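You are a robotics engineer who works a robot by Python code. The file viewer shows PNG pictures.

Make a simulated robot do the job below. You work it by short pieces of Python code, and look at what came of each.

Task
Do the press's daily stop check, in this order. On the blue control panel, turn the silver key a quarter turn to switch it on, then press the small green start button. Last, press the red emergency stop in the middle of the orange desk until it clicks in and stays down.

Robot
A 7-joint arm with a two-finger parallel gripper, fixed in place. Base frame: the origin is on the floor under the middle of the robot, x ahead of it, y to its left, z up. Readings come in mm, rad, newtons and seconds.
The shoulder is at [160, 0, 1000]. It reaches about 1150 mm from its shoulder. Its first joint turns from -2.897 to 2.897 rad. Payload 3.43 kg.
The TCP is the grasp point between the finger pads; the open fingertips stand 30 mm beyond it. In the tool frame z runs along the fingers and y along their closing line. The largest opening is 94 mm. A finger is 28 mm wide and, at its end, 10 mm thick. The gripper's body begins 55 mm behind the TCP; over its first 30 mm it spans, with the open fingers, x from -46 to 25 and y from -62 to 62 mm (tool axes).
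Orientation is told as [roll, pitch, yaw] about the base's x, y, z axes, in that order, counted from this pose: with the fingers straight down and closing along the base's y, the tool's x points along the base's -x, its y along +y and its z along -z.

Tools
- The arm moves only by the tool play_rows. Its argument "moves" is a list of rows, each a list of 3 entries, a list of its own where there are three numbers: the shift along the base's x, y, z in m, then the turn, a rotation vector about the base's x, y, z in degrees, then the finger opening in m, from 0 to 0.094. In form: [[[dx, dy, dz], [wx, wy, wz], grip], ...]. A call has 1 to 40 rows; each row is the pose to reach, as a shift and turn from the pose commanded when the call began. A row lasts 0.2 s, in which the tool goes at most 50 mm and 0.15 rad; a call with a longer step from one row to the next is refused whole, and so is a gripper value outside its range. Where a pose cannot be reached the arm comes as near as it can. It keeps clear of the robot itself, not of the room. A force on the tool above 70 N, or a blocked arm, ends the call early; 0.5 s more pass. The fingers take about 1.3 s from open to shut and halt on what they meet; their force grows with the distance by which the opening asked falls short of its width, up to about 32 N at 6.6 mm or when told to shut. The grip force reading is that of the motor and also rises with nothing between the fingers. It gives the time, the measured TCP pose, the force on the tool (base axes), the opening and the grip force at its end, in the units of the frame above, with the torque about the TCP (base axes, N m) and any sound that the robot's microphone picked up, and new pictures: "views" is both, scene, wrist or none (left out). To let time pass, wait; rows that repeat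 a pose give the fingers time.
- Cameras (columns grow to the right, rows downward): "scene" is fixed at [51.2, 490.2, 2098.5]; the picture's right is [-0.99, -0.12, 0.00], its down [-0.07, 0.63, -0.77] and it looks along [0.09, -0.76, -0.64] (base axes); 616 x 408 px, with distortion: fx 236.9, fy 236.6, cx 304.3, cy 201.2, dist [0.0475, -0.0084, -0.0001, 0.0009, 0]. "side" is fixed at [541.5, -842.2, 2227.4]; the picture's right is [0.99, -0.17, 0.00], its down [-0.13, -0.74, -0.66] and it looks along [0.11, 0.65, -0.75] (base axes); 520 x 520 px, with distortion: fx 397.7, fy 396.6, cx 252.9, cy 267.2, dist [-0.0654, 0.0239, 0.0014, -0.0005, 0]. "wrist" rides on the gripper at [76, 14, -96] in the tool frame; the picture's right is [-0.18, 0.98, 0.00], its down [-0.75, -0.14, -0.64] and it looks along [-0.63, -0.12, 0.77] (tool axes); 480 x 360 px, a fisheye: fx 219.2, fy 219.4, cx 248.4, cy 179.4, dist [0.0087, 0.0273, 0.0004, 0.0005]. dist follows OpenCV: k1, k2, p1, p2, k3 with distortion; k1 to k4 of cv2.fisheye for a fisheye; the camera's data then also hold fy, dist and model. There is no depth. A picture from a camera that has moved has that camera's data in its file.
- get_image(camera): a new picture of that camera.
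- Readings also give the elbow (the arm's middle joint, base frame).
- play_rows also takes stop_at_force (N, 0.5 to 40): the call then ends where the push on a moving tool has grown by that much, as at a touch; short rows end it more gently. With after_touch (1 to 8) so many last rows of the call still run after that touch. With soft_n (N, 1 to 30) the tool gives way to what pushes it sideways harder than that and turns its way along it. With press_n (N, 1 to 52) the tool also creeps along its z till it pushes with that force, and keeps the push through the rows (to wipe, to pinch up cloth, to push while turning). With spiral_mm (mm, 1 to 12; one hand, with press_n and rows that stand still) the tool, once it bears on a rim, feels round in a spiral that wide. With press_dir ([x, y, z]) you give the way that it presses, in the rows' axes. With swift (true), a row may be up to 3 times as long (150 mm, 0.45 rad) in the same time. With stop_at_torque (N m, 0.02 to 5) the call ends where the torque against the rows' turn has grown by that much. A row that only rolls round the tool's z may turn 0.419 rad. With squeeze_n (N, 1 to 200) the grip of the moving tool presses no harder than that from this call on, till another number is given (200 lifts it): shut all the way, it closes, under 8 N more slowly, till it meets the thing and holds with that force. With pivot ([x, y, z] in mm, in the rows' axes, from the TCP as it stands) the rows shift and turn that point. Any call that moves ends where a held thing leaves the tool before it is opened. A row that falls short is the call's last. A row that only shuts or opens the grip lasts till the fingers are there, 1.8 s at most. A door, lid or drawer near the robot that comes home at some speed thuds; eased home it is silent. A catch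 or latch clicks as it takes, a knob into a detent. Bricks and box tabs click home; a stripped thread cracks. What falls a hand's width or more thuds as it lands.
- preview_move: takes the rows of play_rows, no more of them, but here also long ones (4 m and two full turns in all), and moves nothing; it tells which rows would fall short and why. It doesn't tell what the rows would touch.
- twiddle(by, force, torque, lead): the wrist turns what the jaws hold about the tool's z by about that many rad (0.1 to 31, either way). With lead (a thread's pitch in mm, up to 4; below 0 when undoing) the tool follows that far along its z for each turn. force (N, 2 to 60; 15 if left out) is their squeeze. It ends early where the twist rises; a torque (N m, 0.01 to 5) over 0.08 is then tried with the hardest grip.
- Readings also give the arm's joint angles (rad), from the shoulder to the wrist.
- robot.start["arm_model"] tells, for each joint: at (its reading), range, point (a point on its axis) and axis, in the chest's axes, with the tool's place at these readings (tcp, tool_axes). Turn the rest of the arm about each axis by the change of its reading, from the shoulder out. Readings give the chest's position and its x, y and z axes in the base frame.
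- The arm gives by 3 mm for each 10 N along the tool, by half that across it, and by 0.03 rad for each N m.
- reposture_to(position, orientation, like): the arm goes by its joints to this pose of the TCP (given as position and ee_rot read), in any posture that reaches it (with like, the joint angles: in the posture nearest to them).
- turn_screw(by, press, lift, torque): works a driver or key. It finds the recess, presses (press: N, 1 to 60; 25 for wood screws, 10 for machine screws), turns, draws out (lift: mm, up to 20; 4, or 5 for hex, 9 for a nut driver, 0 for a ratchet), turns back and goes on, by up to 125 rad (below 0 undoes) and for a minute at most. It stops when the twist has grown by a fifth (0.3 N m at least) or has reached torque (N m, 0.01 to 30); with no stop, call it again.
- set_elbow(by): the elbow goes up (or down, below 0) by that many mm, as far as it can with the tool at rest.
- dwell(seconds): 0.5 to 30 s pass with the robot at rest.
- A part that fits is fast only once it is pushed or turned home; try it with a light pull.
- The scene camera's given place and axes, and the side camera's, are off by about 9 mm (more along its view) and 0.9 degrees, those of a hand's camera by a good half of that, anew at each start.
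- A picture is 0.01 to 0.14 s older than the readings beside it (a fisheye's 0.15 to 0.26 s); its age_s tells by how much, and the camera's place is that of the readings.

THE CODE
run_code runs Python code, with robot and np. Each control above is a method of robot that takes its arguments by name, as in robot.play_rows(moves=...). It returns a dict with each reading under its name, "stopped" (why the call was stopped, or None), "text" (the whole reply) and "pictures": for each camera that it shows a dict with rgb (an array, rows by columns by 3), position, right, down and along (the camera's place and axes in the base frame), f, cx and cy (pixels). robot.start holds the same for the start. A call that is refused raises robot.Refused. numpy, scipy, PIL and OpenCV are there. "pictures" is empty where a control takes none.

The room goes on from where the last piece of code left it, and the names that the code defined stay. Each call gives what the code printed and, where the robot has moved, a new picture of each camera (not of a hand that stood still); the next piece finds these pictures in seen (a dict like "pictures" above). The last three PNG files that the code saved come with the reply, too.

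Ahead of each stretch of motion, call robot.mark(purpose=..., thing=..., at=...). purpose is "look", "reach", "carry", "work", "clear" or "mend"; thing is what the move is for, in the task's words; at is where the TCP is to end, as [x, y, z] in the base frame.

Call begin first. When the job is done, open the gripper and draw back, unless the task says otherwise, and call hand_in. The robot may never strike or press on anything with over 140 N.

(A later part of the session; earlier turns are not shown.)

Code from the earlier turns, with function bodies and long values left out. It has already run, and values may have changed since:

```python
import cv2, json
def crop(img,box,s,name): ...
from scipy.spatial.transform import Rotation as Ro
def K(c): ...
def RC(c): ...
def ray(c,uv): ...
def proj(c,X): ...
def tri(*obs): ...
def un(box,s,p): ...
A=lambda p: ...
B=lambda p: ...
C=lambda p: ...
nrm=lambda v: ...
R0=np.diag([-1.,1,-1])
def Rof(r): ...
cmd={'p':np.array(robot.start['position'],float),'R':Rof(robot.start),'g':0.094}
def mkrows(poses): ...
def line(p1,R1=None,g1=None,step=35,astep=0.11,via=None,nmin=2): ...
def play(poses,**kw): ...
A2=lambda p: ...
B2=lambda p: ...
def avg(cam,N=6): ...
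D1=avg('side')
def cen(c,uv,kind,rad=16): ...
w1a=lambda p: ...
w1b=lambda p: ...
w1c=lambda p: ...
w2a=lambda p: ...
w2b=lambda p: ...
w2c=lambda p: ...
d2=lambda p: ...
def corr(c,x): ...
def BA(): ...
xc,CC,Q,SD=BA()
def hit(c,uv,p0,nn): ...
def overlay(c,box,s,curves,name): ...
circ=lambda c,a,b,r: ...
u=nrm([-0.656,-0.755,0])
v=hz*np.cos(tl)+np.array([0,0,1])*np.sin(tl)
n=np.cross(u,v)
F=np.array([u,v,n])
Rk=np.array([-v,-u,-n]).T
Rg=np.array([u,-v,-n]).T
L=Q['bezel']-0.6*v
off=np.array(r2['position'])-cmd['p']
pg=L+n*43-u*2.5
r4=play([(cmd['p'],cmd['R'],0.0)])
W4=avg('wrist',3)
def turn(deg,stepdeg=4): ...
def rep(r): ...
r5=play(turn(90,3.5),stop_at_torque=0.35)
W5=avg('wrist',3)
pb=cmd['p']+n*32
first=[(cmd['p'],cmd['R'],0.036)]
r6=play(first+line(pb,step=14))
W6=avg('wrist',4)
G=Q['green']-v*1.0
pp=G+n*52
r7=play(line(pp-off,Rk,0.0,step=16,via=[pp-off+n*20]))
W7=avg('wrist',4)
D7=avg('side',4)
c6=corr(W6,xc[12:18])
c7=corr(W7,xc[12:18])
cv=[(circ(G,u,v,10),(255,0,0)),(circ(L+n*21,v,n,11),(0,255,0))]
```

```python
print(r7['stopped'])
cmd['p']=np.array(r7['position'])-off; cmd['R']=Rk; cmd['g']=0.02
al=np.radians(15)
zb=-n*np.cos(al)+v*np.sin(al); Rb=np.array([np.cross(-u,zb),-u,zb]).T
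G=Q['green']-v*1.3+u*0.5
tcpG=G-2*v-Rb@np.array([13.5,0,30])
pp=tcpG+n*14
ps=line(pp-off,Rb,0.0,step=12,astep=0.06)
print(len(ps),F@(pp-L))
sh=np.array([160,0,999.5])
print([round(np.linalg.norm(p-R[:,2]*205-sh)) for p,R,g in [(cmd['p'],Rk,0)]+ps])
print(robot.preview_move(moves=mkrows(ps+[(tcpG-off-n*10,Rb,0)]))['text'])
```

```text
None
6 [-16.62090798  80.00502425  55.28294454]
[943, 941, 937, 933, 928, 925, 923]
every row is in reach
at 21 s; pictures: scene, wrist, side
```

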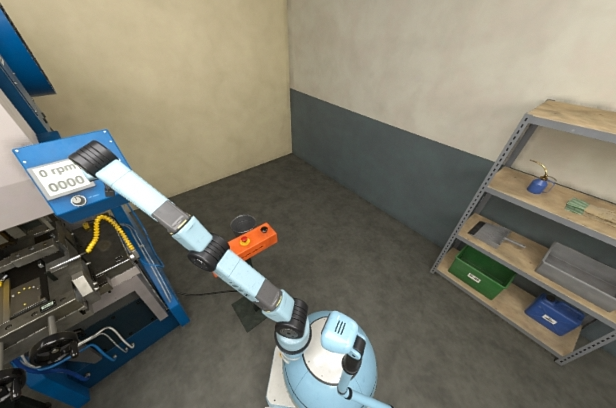

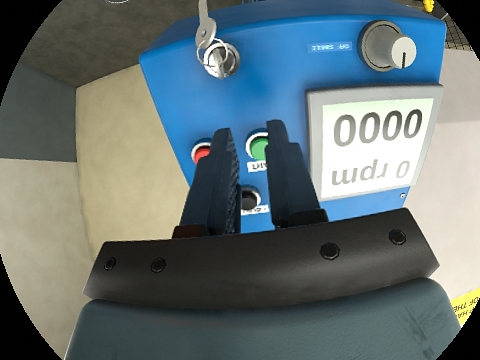

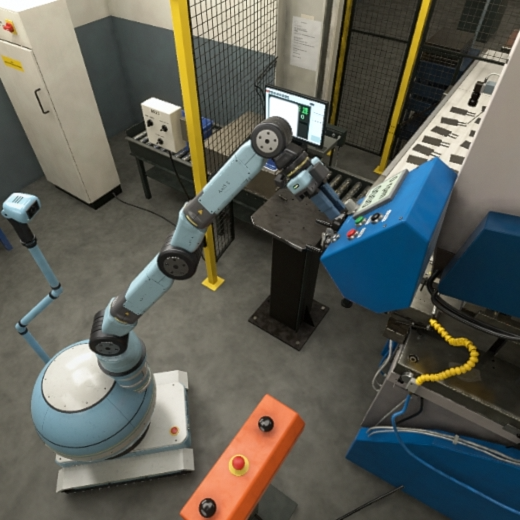

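```python
S7=avg('scene',6)
pp=tcpG+n*16
robot.mark(purpose='reach',thing='green start button',at=pp.round().tolist())
r8=play(line(pp-off,Rb,0.0,step=12,astep=0.06)); rep(r8)
def edge(r): return F@(np.array(r['position'])+Rof(r)@np.array([13.5,0,30])-G)
print('edge',edge(r8))
W8=avg('wrist',4); D8=avg('side',4); c8=corr(W8,xc[12:18])
cv=[(circ(G,u,v,10),(255,0,0))]
overlay(c8,(185,40,325,180),7,cv,'b.png'); crop(D8['rgb'],(315,180,395,260),12,'c.png')
```

```text
time_s: 22.4
position: [875.0, -180.5, 1638.3]
ee_rot: [-0.008, -1.166, -0.708]
contact_force: [-0.7, 0.3, 0.1]
ft_torque: [0.04, -0.03, -0.01]
grip_width: 0.0
gripper_force: 25.3
joint angles: [-0.047, 0.389, -0.323, 0.621, -0.412, 1.105, 0.501]
elbow: [386.7, -1.2, 1444.6]
joints allow a turn about the tool's z of: [2.618, -3.491]
chest position: [160.4, 0.2, 998.0]
chest axes: [[1.0, 0.0, -0.0005], [0.0, 1.0, -0.0001], [0.0005, 0.0001, 1.0]]
pos [-16.8  78.3  56.1] F [ 0.2 -0.4  0.6] T [-0.    0.02 -0.05] rot [ 11.9 -11.8  89.3]
edge [-0.11981926 -3.67541915 14.8505804 ]
at 22 s; pictures: scene, wrist, side, b.png, c.png
```

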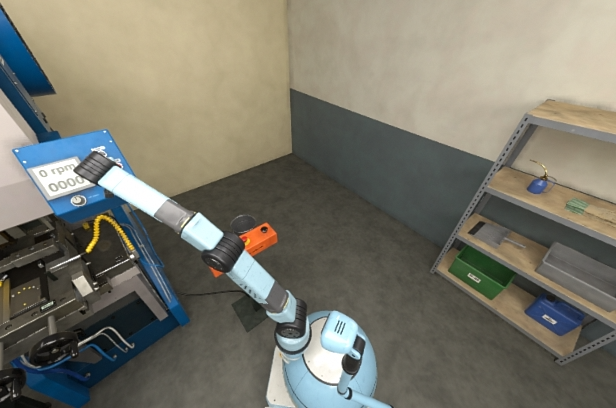

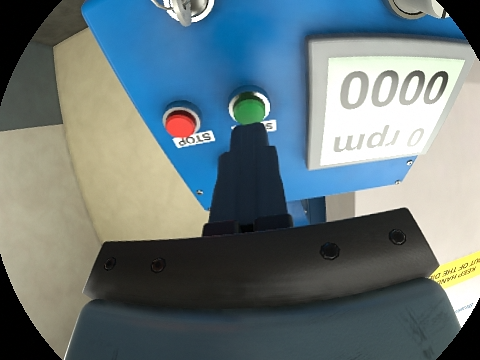

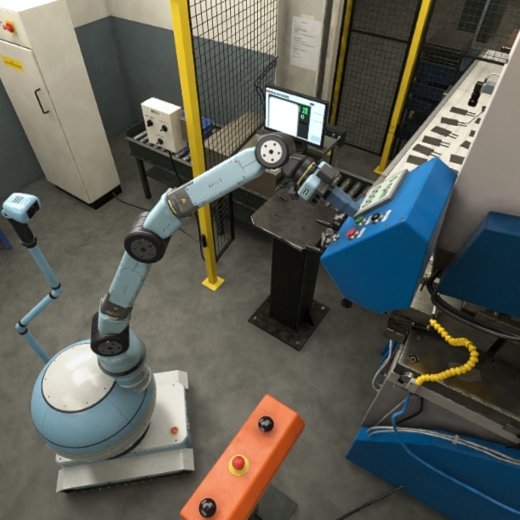

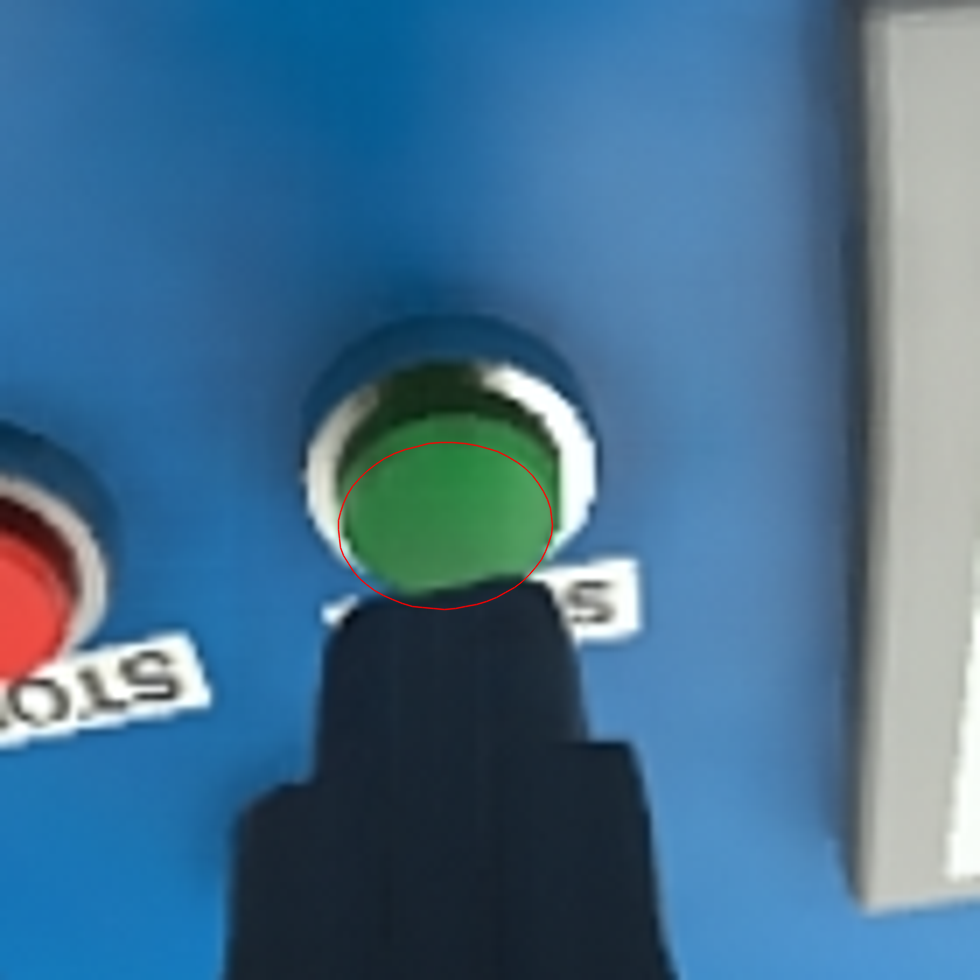

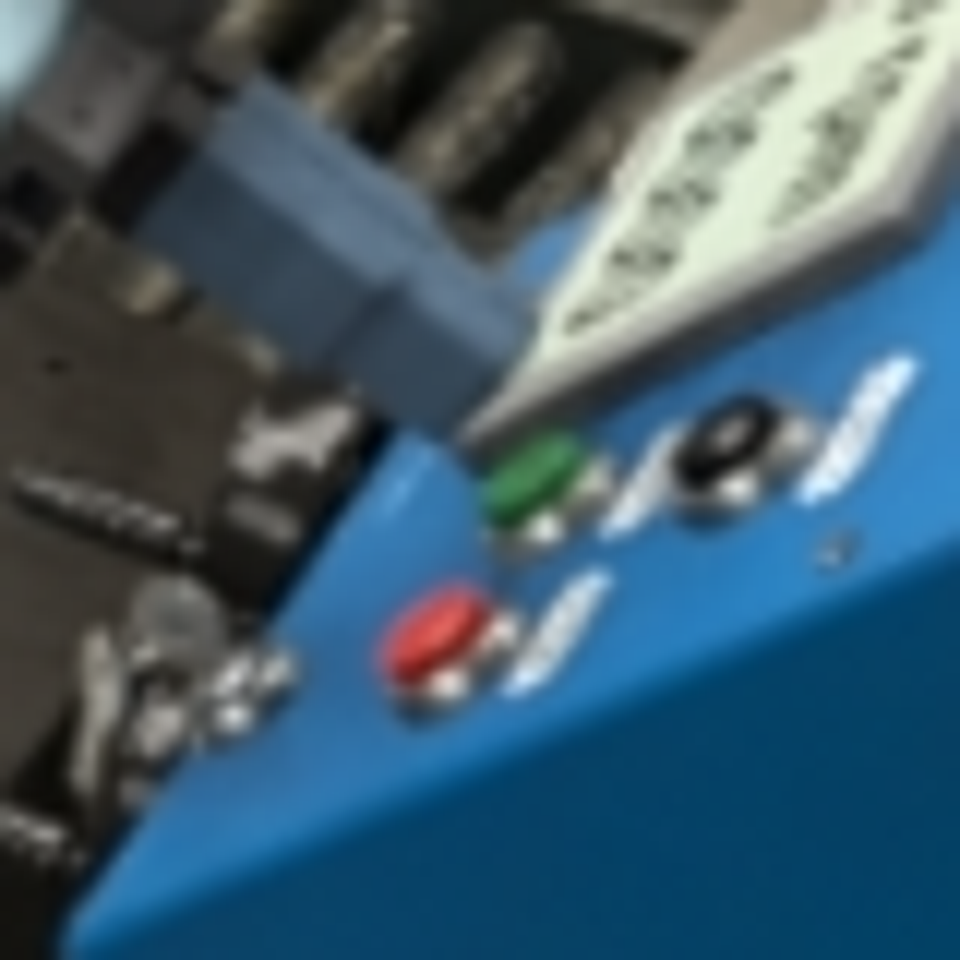

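```python
ds=[4,8,11,13]+list(np.arange(14.5,29,1.5))
robot.mark(purpose='work',thing='green start button',at=(np.array(r8['position'])-n*20).round().tolist())
p8=cmd['p'].copy()
r9=play([(p8-n*d,Rb,0.0) for d in ds],stop_at_force=14,views='wrist'); rep(r9); print(r9['stopped'],'edge',edge(r9))
crop(r9['pictures']['wrist']['rgb'],(185,60,325,200),7,'b.png')
D9=avg('side',3); crop(D9['rgb'],(315,180,395,260),12,'c.png')
```

```text
time_s: 25.6
position: [884.7, -190.9, 1627.0]
ee_rot: [0.008, -1.17, -0.715]
contact_force: [-3.5, 6.9, 11.6]
ft_torque: [0.02, -0.12, 0.08]
grip_width: 0.0
gripper_force: 24.6
joint angles: [-0.03, 0.398, -0.321, 0.644, -0.401, 1.063, 0.506]
elbow: [389.3, -5.5, 1442.7]
joints allow a turn about the tool's z of: [2.618, -3.491]
chest position: [160.2, 1.0, 998.6]
chest axes: [[1.0, 0.0, 0.0001], [0.0, 1.0, -0.0005], [-0.0001, 0.0005, 1.0]]
heard: click
pos [-15.3  78.2  38. ] F [-2.9  4.7 12.8] T [ 0.08  0.12 -0.02] rot [ 11.7 -12.4  89.3]
None edge [ 1.04449348 -3.64845142 -3.27190846]
at 26 s; pictures: scene, wrist, side, b.png, c.png
```

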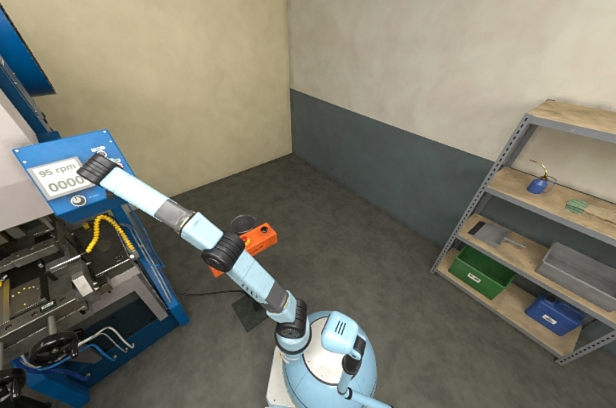

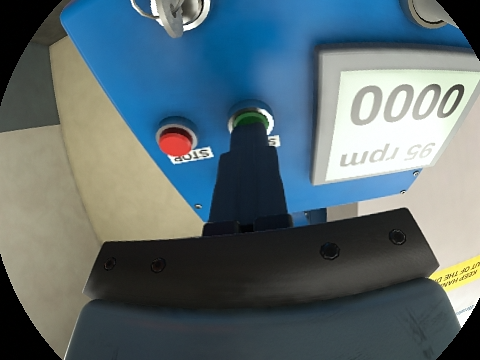

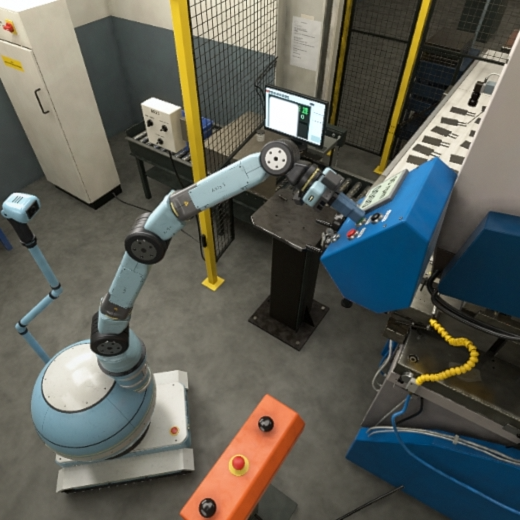

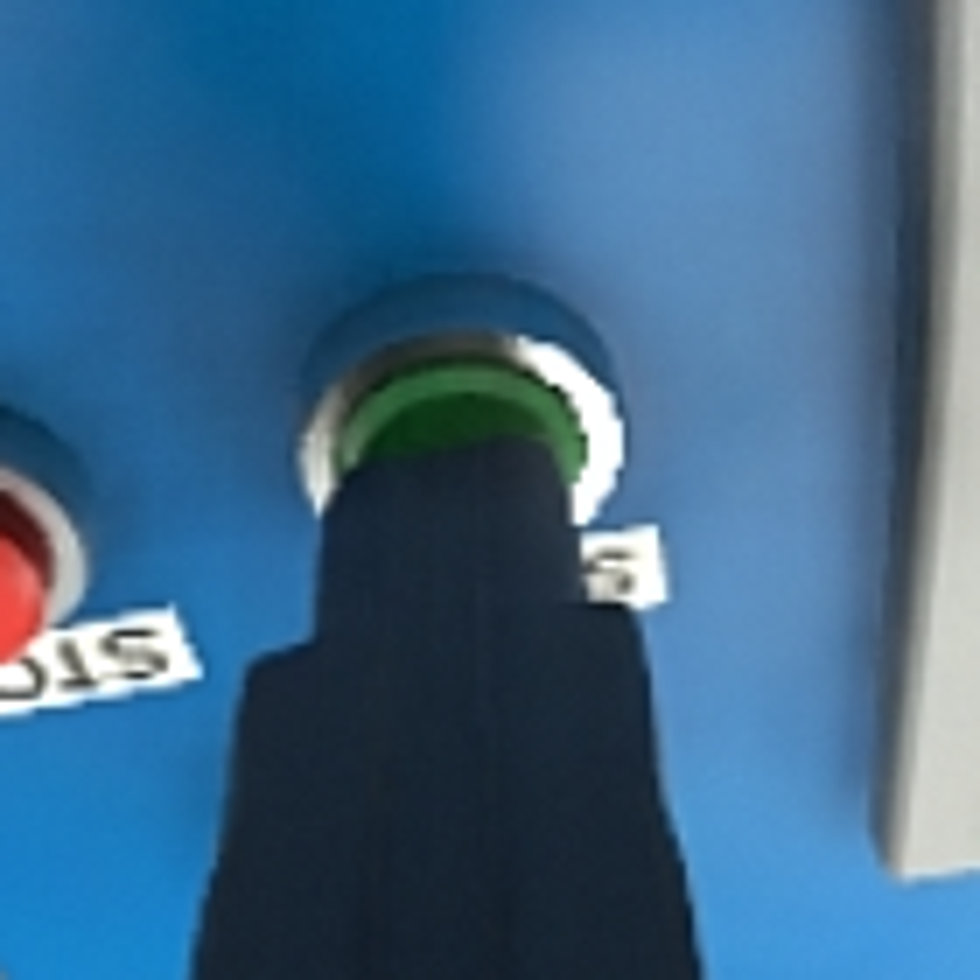

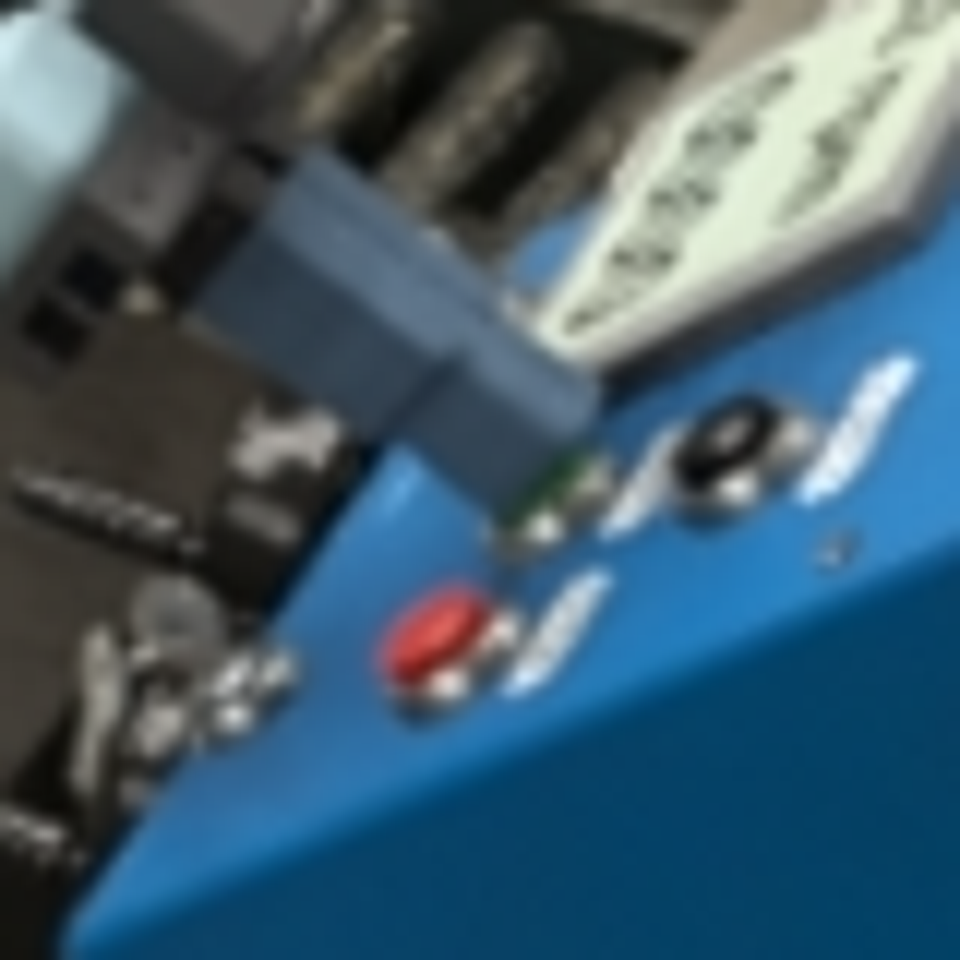

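```python
cmd['p']=np.array(r9['position']); cmd['R']=Rb
pb=cmd['p']+n*45-zb*45
robot.mark(purpose='clear',thing='green start button',at=pb.round().tolist())
r10=play(line(pb,step=28,via=[cmd['p']+n*45])); rep(r10)
cmd['p']=np.array(r10['position'])
crop(S7['rgb'],(222,215,284,265),16,'a.png')
crop(D1['rgb'],(215,440,265,490),18,'b.png')
```

```text
time_s: 27.2
position: [830.9, -147.3, 1670.0]
ee_rot: [-0.007, -1.167, -0.706]
contact_force: [0.1, -0.7, 0.8]
ft_torque: [0.02, -0.02, -0.01]
grip_width: 0.0
gripper_force: 25.0
joint angles: [-0.127, 0.319, -0.335, 0.642, -0.468, 1.171, 0.517]
elbow: [353.5, 9.3, 1459.9]
joints allow a turn about the tool's z of: [2.618, -3.491]
chest position: [160.6, -0.5, 999.3]
chest axes: [[1.0, 0.0, -0.0006], [0.0, 1.0, 0.0], [0.0006, 0.0, 1.0]]
pos [-13.  69. 119.] F [0.5 1.  0.1] T [ 0.    0.01 -0.03] rot [ 11.8 -11.9  89.2]
at 27 s; pictures: scene, wrist, side, a.png, b.png
```

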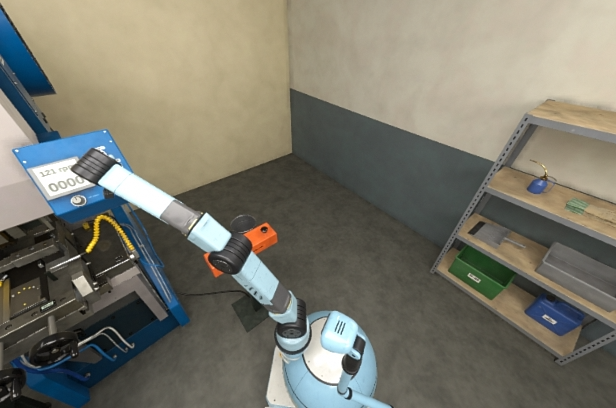

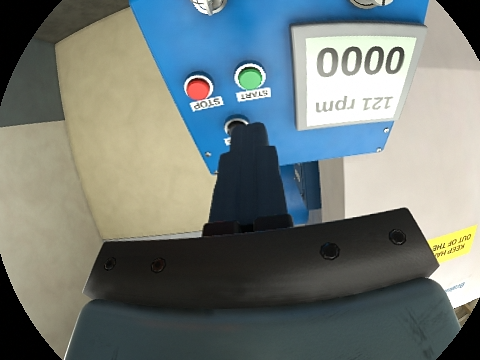

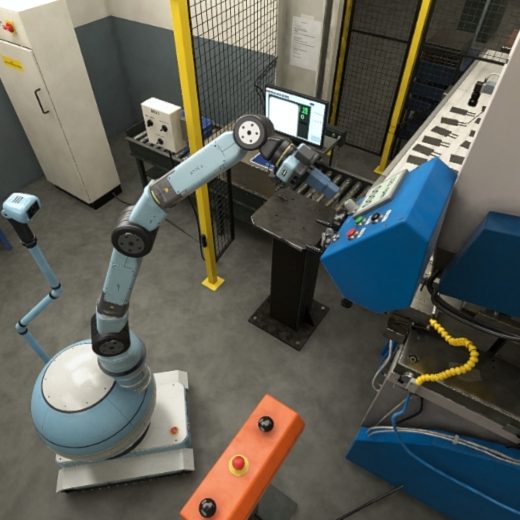

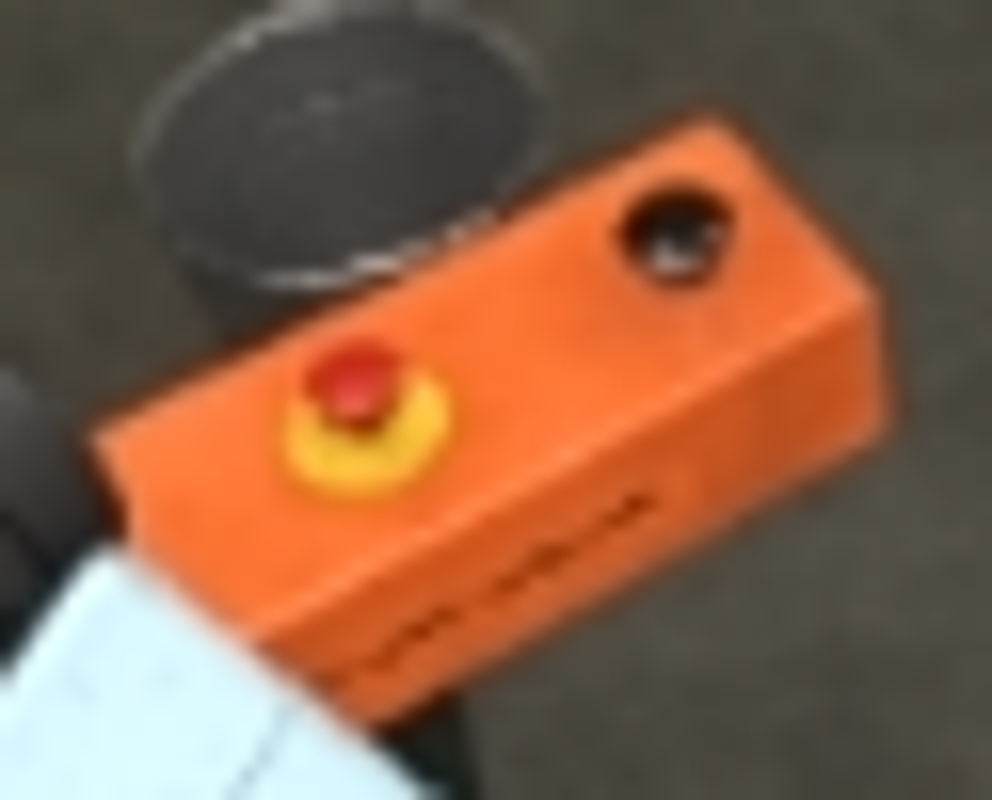

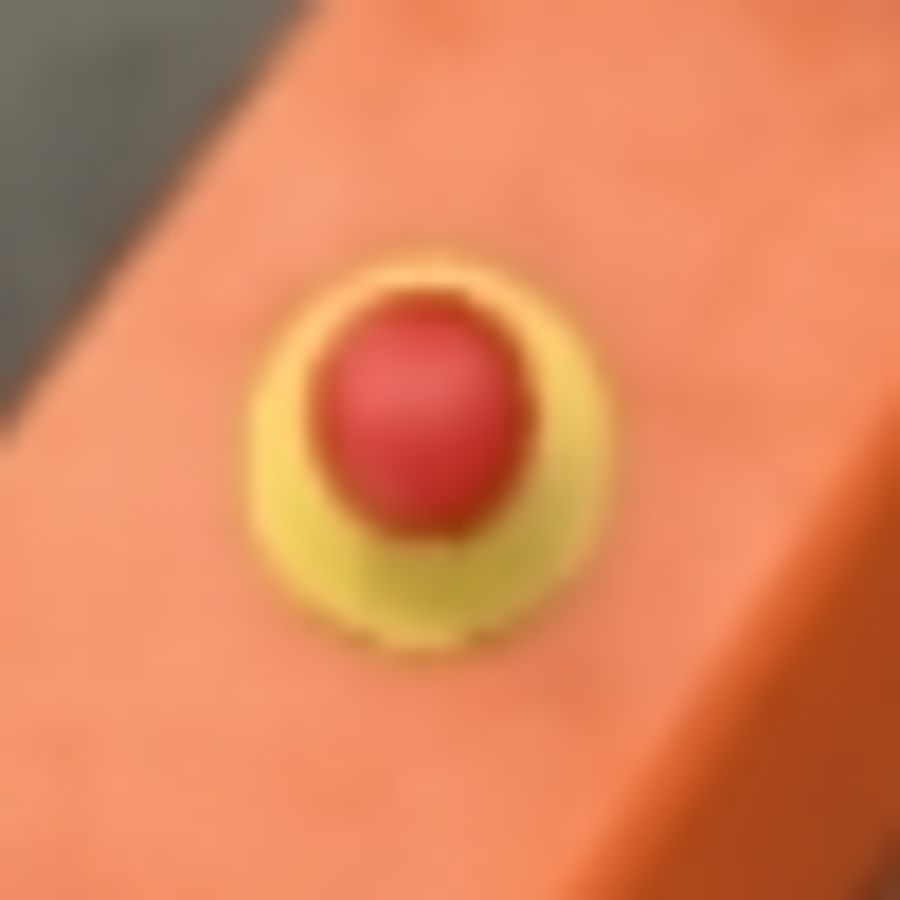

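```python
s7=lambda p:un((222,215),16,p); d1=lambda p:un((215,440),18,p)
E,e=tri((CC['scene'],s7((353,380))),(CC['side'],d1((422,408)))); print(E,e)
Y,e=tri((CC['scene'],s7((367,428))),(CC['side'],d1((430,457)))); print(Y,e)
print((Q['blkL']+Q['blkR'])/2)
Re=Ro.from_euler('z',-45,degrees=True).as_matrix()@R0
pe=E+np.array([0,0,30+75])
ps=line(pe,Re,0.0,step=48,via=[np.array([640,-150,1560]),pe+np.array([0,40,250])])
print(len(ps))
for p,R,g in ps[::2]:
    tip=p+R[:,2]*30
    print(p.round(),(F@(tip-L)).round(),round(np.linalg.norm(p-R[:,2]*205-sh)))
print(robot.preview_move(moves=mkrows(ps+[(E+np.array([0,0,5]),Re,0)]))['text'])
```

```text
[ 558.89031263 -496.91258328  933.95089755] [1.3, 1.3]
[ 558.80147575 -497.35396141  903.91751111] [0.6, 0.6]
[ 558.07113347 -495.7122662   920.92215378]
25
[ 821. -148. 1664.] [-6. 67. 92.] 913
[ 794. -152. 1645.] [15. 40. 94.] 893
[ 758. -164. 1616.] [48.  3. 90.] 866
[ 720. -188. 1575.] [ 91. -41.  75.] 832
[ 681. -224. 1522.] [143. -89.  47.] 793
[ 646. -270. 1459.] [ 201. -140.    6.] 756
[ 616. -321. 1389.] [ 259. -192.  -46.] 723
[ 593. -372. 1315.] [ 313. -243. -103.] 699
[ 577. -418. 1242.] [ 358. -293. -160.] 685
[ 567. -453. 1174.] [ 391. -339. -213.] 680
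[ 561. -477. 1115.] [ 413. -380. -256.] 679
[ 559. -491. 1069.] [ 425. -413. -289.] 681
[ 559. -497. 1039.] [ 429. -435. -310.] 682
every row is in reach
at 29 s; pictures: scene, wrist, side
```

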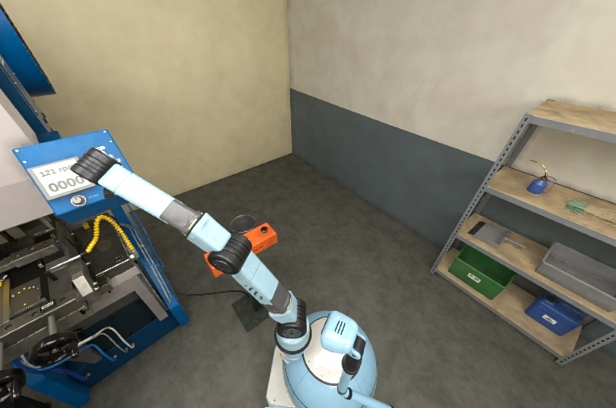

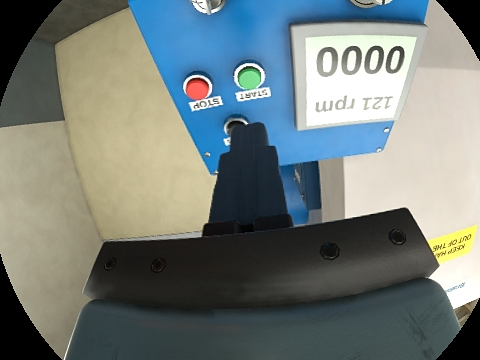

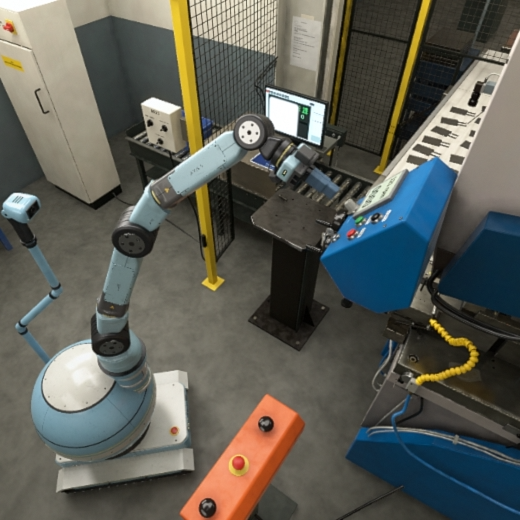

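```python
pe=E+np.array([0,0,30+50])
ps=line(pe,Re,0.0,step=48,via=[np.array([630,-140,1570]),pe+np.array([0,30,250])])
robot.mark(purpose='reach',thing='red emergency stop',at=pe.round().tolist())
r11=play(ps)
W11=avg('wrist',4); D11=avg('side',4); S11=avg('scene',4); c11=corr(W11,xc[12:18])
ex,ey,ez=np.eye(3)
cv=[(circ(E,ex,ey,19),(0,0,255)),(circ(Y,ex,ey,31),(0,255,0))]
overlay(c11,(170,20,330,180),6,cv,'b.png'); crop(D11['rgb'],(190,410,290,510),9,'c.png'); crop(S11['rgb'],(200,195,290,285),10,'a.png')
```

```text
time_s: 34.9
position: [560.0, -496.2, 1009.9]
ee_rot: [0.002, 0.002, -0.783]
contact_force: [0.4, 0.3, 0.0]
ft_torque: [-0.01, 0.0, 0.02]
grip_width: 0.0
gripper_force: 25.1
joint angles: [0.4, 0.517, -0.672, 1.742, 0.374, 1.016, -0.428]
elbow: [403.7, -130.2, 1416.5]
joints allow a turn about the tool's z of: [4.014, -3.84]
chest position: [160.4, -0.5, 999.3]
chest axes: [[1.0, 0.0, -0.0005], [0.0, 1.0, 0.0], [0.0005, 0.0, 1.0]]
at 35 s; pictures: scene, wrist, side, b.png, c.png, a.png
```

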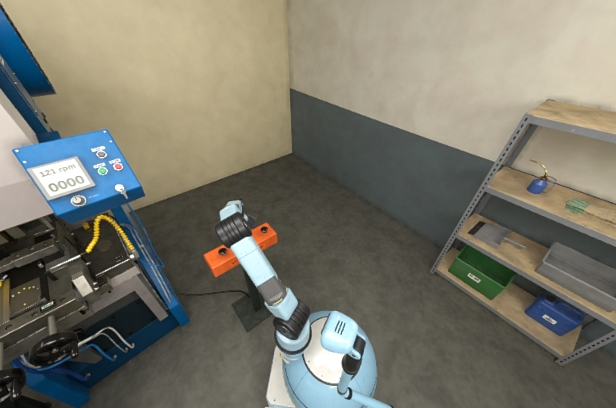

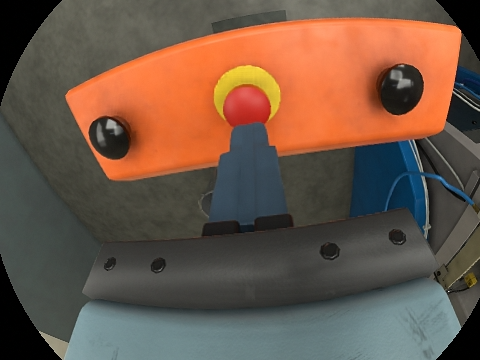

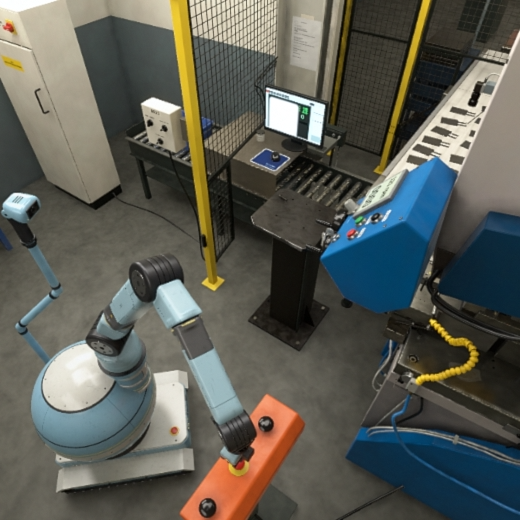

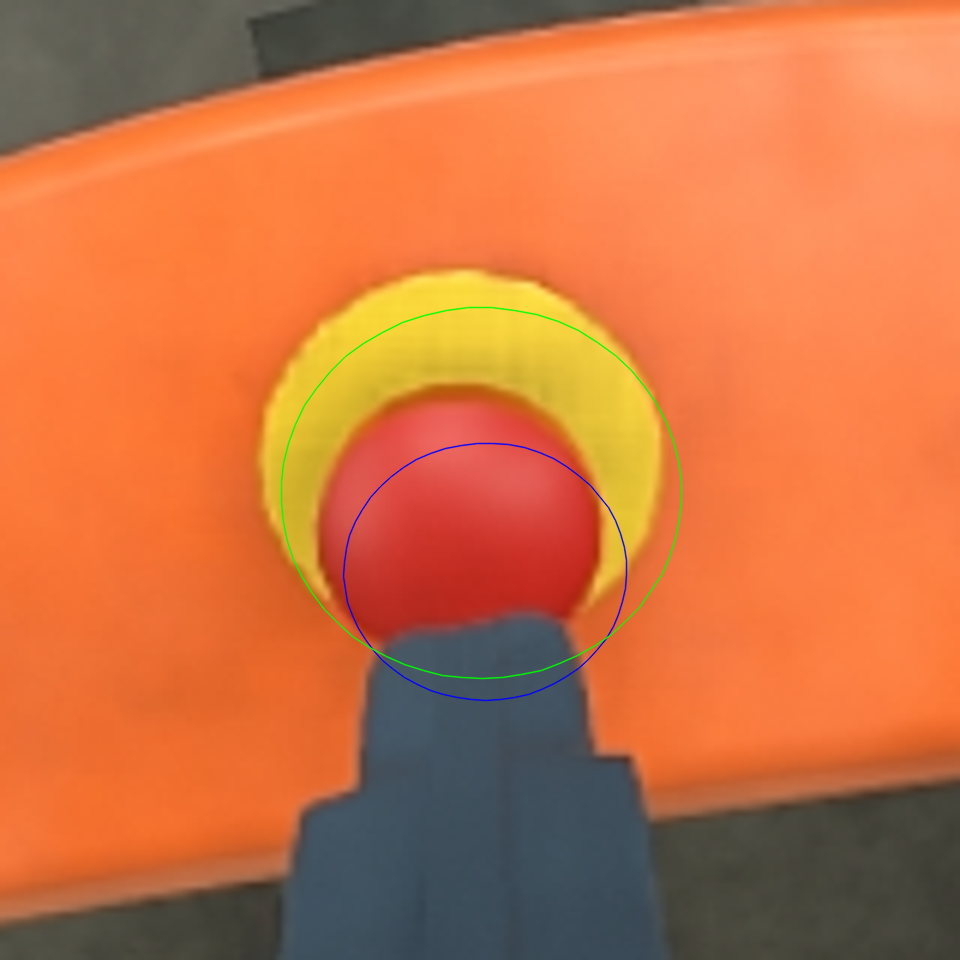

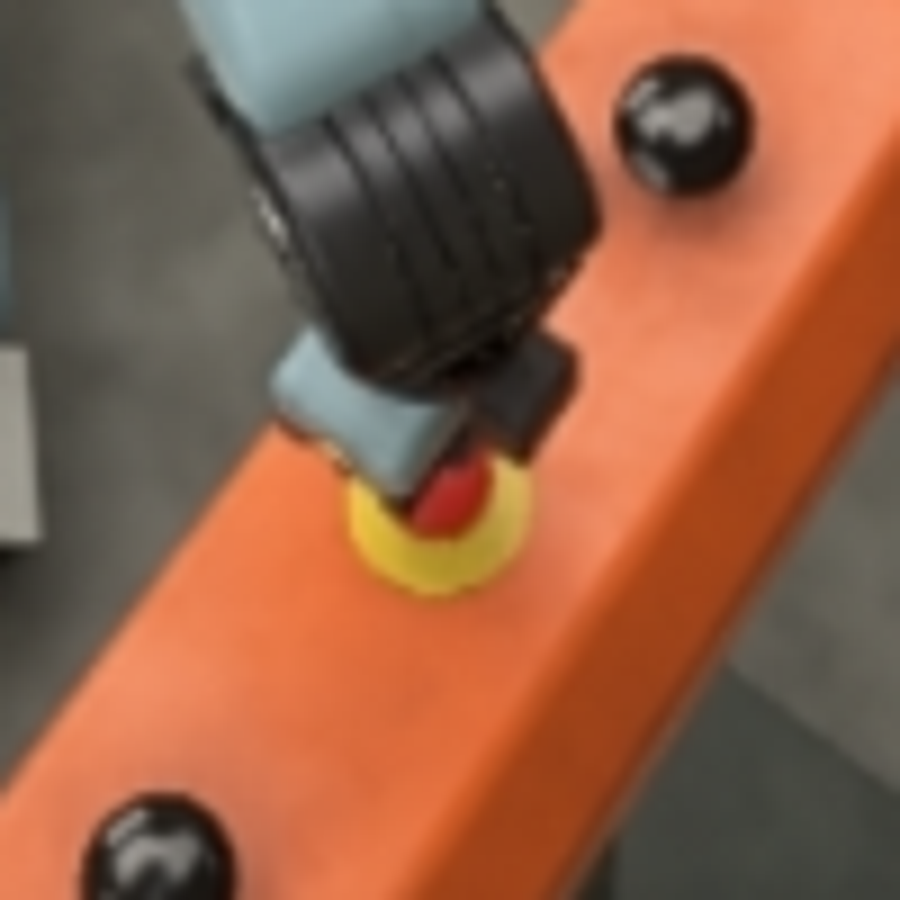

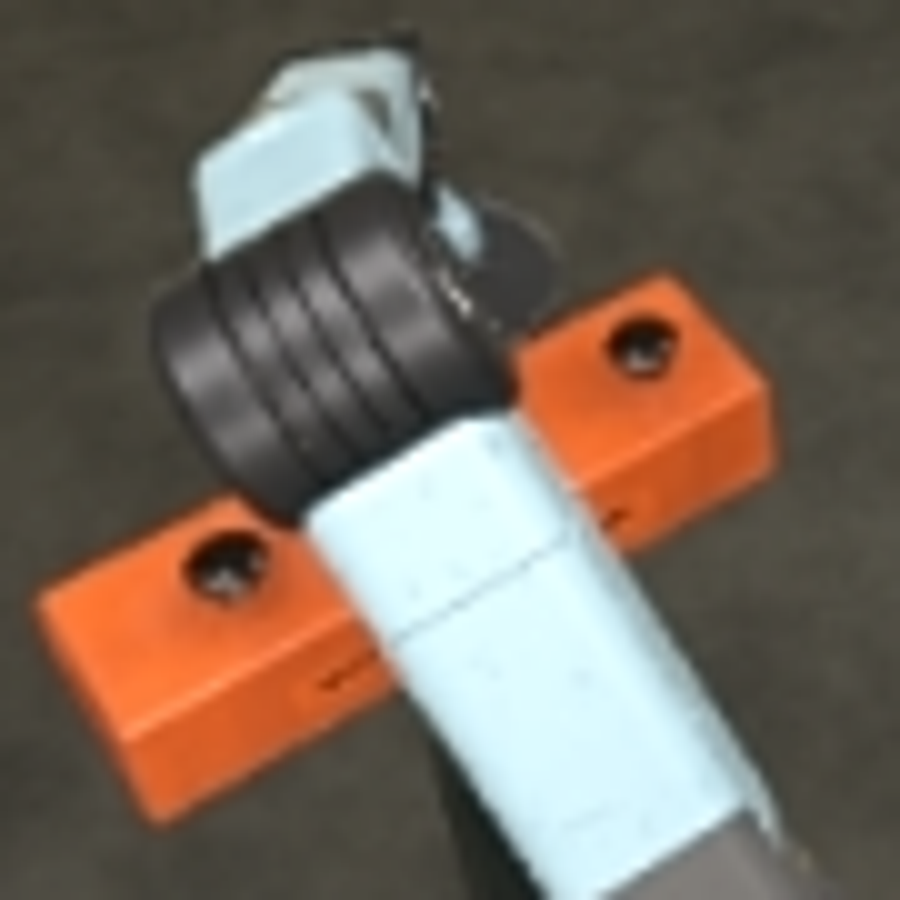

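```python
w11=lambda p:un((170,20),6,p)
print(tri((c11,w11((460,518))),(CC['side'],d1((422,414)))),tri((c11,w11((461,455))),(CC['side'],d1((430,457)))))
for z in (934,930,926): print(hit(c11,w11((460,518)),np.array([0,0,z]),ez))
for z in (904,900,896): print(hit(c11,w11((461,455)),np.array([0,0,z]),ez))
for nm,a,b in [('FL',(459,29),C((581,52))),('BL',(444,132),C((764,172))),('FR',(66,96),C((60,772)))]: print(nm,tri((c11,a),(CC['side'],b)))
```

```text
(array([ 555.924547  , -495.47030976,  920.62270296]), [1.9, 1.9]) (array([ 556.17743871, -495.2448246 ,  892.05032509]), [2.3, 2.3])
[ 551.31784416 -491.77617834  934.        ]
[ 552.15281427 -493.04340911  930.        ]
[ 552.98778437 -494.31063989  926.        ]
[ 551.83060731 -492.61806742  904.        ]
[ 552.54719377 -493.7069388   900.        ]
[ 553.26378023 -494.79581018  896.        ]
FL (array([ 691.67597391, -271.68703748,  879.84350351]), [0.1, 0.1])
BL (array([ 777.54945751, -366.69730876,  897.37718286]), [0.4, 0.4])
FR (array([ 368.48465594, -598.4884466 ,  891.13234208]), [0.3, 0.3])
at 35 s; pictures: none, as the robot has not moved
```

```python
cmd['p']=np.array(r11['position']); p0=cmd['p'].copy()
xy=np.array([553.5,-494.5])
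zs=[1005,1000,995,990,985,980,976,972,969]+list(np.arange(967,935,-1.6))
ps=[]
for z in zs:
    s=min(1,(p0[2]-z)/28); ps.append((np.r_[p0[:2]+(xy-p0[:2])*s,z],Re,0.0))
robot.mark(purpose='work',thing='red emergency stop',at=[553.5,-494.5,955])
r12=play(ps,stop_at_force=32,views='wrist')
cmd['p']=np.array(r12['position'])
crop(r12['pictures']['wrist']['rgb'],(170,40,330,200),6,'b.png')
S12=avg('scene',2); crop(S12['rgb'],(0,115,160,235),6,'a.png')
```

```text
time_s: 41.6
position: [552.5, -493.5, 957.1]
ee_rot: [0.003, 0.001, -0.783]
contact_force: [1.2, 0.2, 4.8]
ft_torque: [-0.02, -0.04, 0.02]
grip_width: 0.0
gripper_force: 25.1
joint angles: [0.417, 0.567, -0.651, 1.805, 0.428, 0.915, -0.478]
elbow: [418.4, -141.8, 1401.9]
joints allow a turn about the tool's z of: [4.014, -3.84]
chest position: [160.4, -0.5, 999.4]
chest axes: [[1.0, 0.0, -0.0005], [0.0, 1.0, 0.0], [0.0005, 0.0, 1.0]]
heard: click
stopped in row 28: the force on the tool changed by as much as was asked; the commanded pose now lies on the row's line, as far along as the tool got
at 42 s; pictures: scene, wrist, side, b.png, a.png
```

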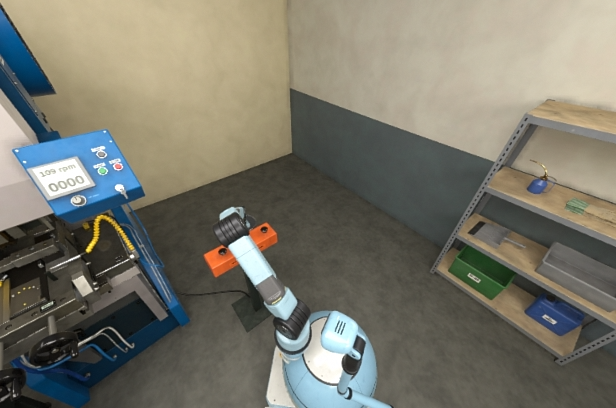

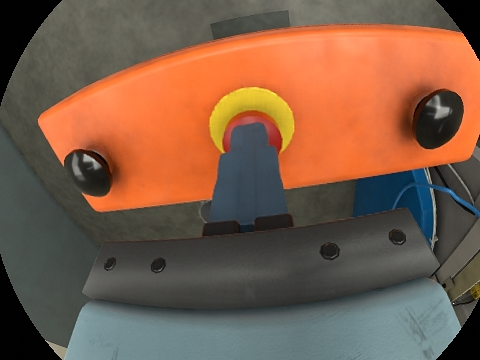

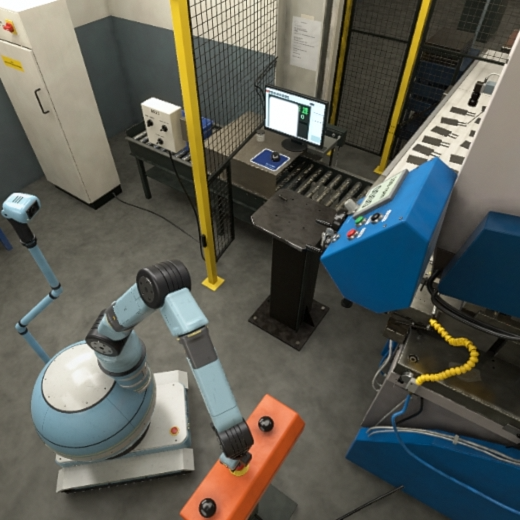

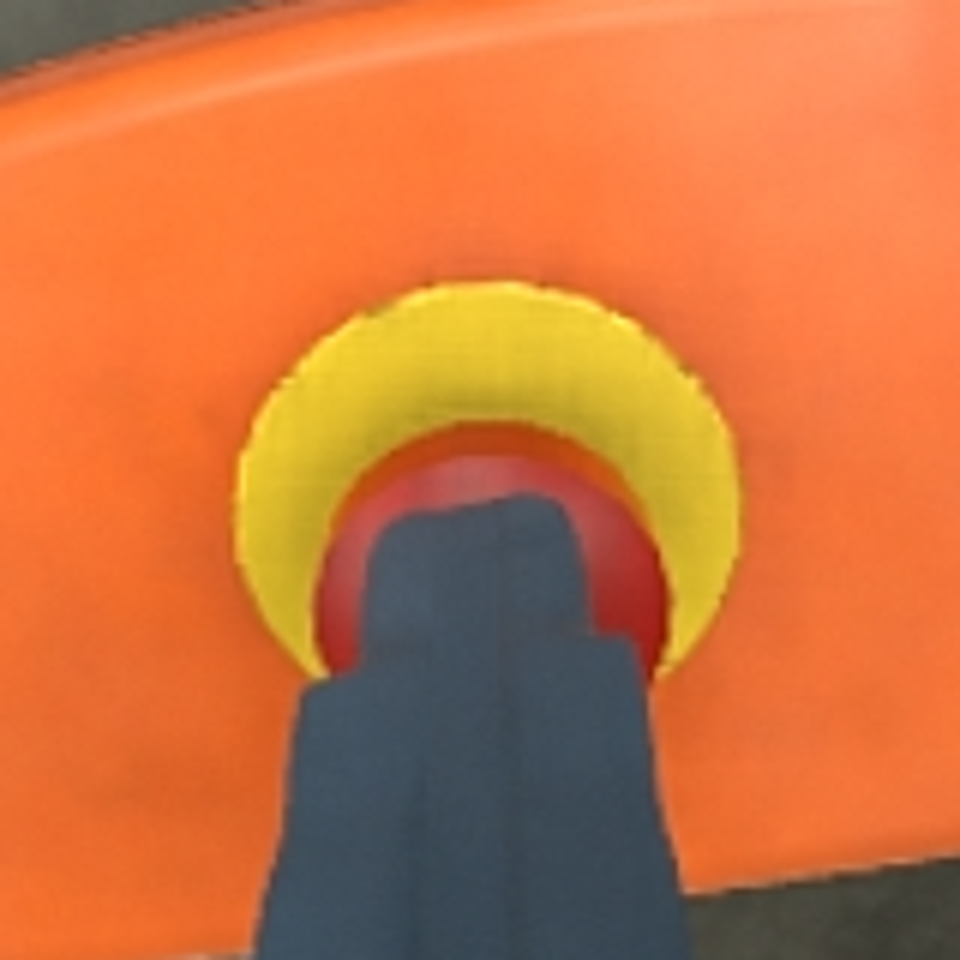

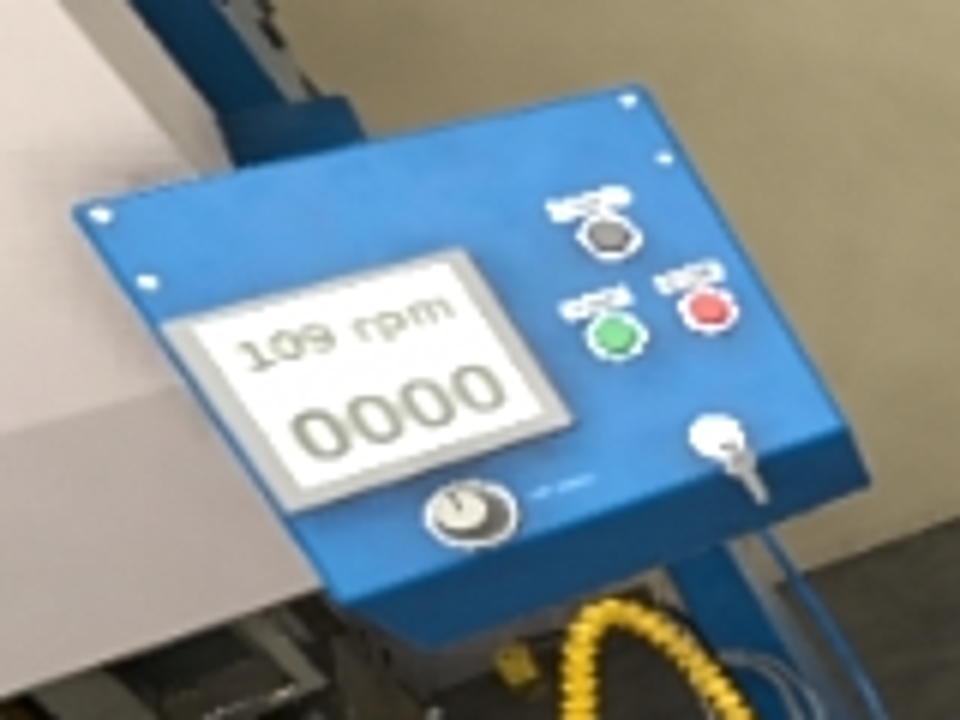

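```python
robot.mark(purpose='clear',thing='red emergency stop',at=p0.round().tolist())
r13=play(line(p0,step=20,via=[cmd['p']+ez*28]))
W13=avg('wrist',4)
def meas(c):
    im=cv2.resize(c['rgb'][50:135,200:295].astype(np.float32),None,fx=8,fy=8,interpolation=cv2.INTER_CUBIC)
    gr=im[...,1]/im[...,0]; m=(gr>0.68)&(im[...,2]<0.55*im[...,0])
    ys,xs=np.nonzero(m); xm=(xs.min()+xs.max())//2; col=np.nonzero(m[:,xm-20:xm+20].mean(1)>.5)[0]
    return (xs.max()-xs.min())/8,col.min()/8,col.max()/8,(col.max()-col.min())/8
print(meas(W11),meas(W13))
crop(np.hstack([W11['rgb'][50:150,200:295],W13['rgb'][50:150,200:295]]),(0,0,190,100),6,'b.png')
```

```text
time_s: 43.2
position: [562.1, -496.2, 1008.7]
ee_rot: [0.002, 0.002, -0.783]
contact_force: [-0.2, -0.9, 0.0]
ft_torque: [0.0, -0.01, -0.01]
grip_width: 0.0
gripper_force: 25.6
joint angles: [0.394, 0.522, -0.675, 1.74, 0.379, 1.014, -0.428]
elbow: [403.6, -131.4, 1414.4]
joints allow a turn about the tool's z of: [4.014, -3.84]
chest position: [160.4, -0.5, 999.3]
chest axes: [[1.0, 0.0, -0.0005], [0.0, 1.0, 0.0], [0.0005, 0.0, 1.0]]
(np.float64(66.625), np.float64(15.0), np.float64(33.75), np.float64(18.75)) (np.float64(67.5), np.float64(15.0), np.float64(31.625), np.float64(16.625))
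at 43 s; pictures: scene, wrist, side, b.png
```

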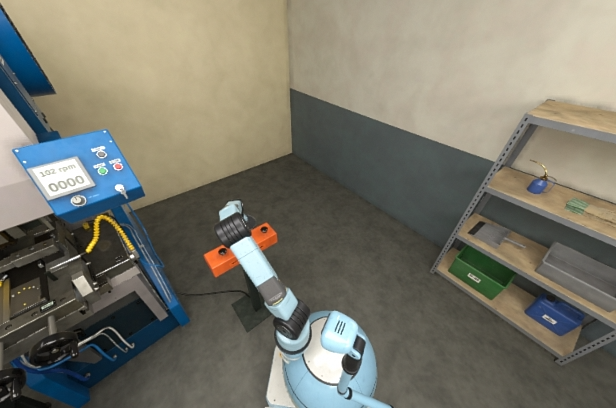

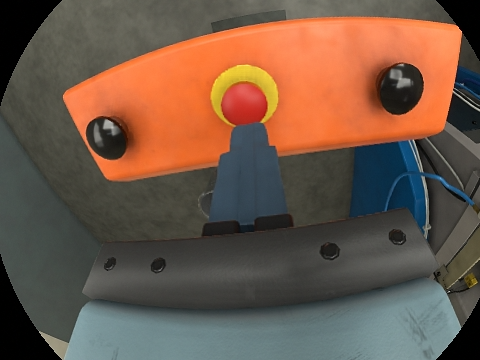

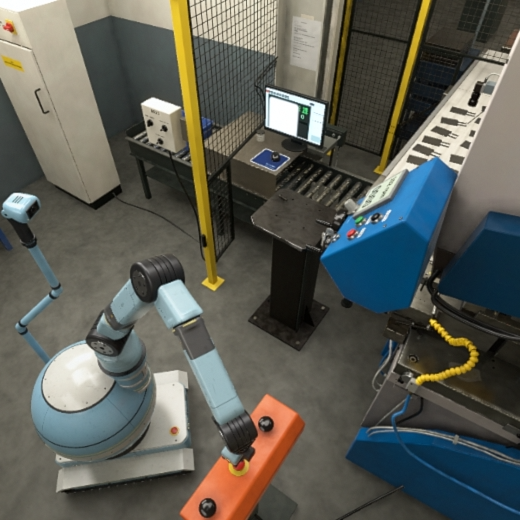

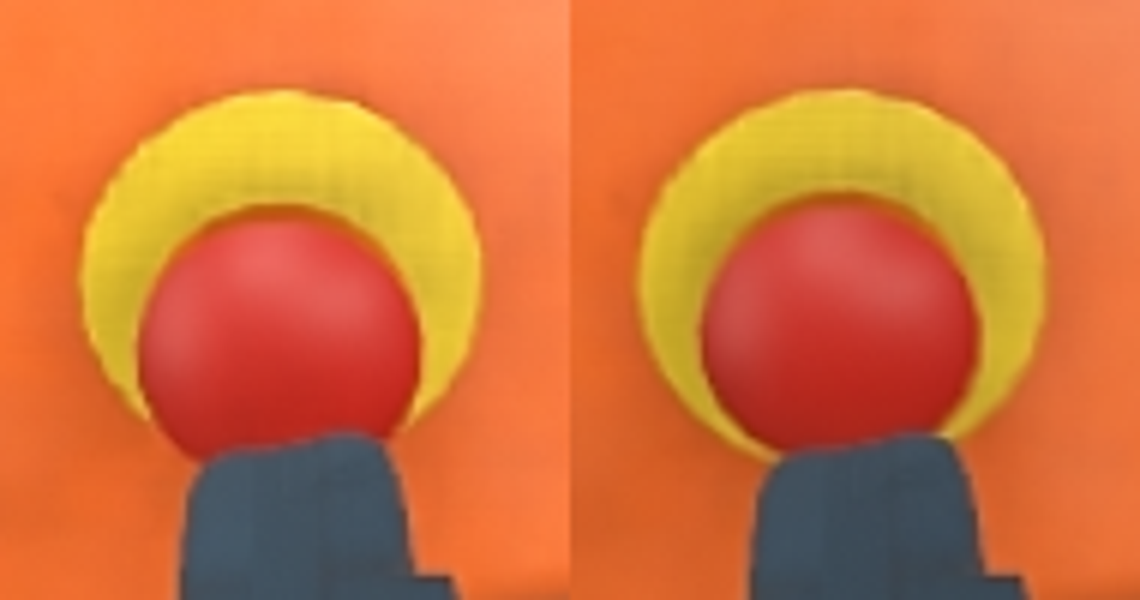

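```python
pf=cmd['p']+np.array([-30,50,120])
robot.mark(purpose='clear',thing='red emergency stop',at=pf.round().tolist())
r14=play(line(pf,None,0.094,step=25))
S14=avg('scene',3); crop(S14['rgb'],(0,115,160,235),6,'a.png')
```

```text
time_s: 45.8
position: [529.7, -446.3, 1127.6]
ee_rot: [0.003, 0.002, -0.783]
contact_force: [0.1, 0.1, -0.2]
ft_torque: [0.0, -0.01, -0.02]
grip_width: 93.5
gripper_force: 0.1
joint angles: [0.283, 0.3, -0.738, 1.752, 0.222, 1.176, -0.304]
elbow: [322.7, -79.9, 1465.9]
joints allow a turn about the tool's z of: [4.014, -2.793]
chest position: [160.4, -0.5, 999.4]
chest axes: [[1.0, 0.0, -0.0005], [0.0, 1.0, 0.0], [0.0005, 0.0, 1.0]]
at 46 s; pictures: scene, wrist, side, a.png
```

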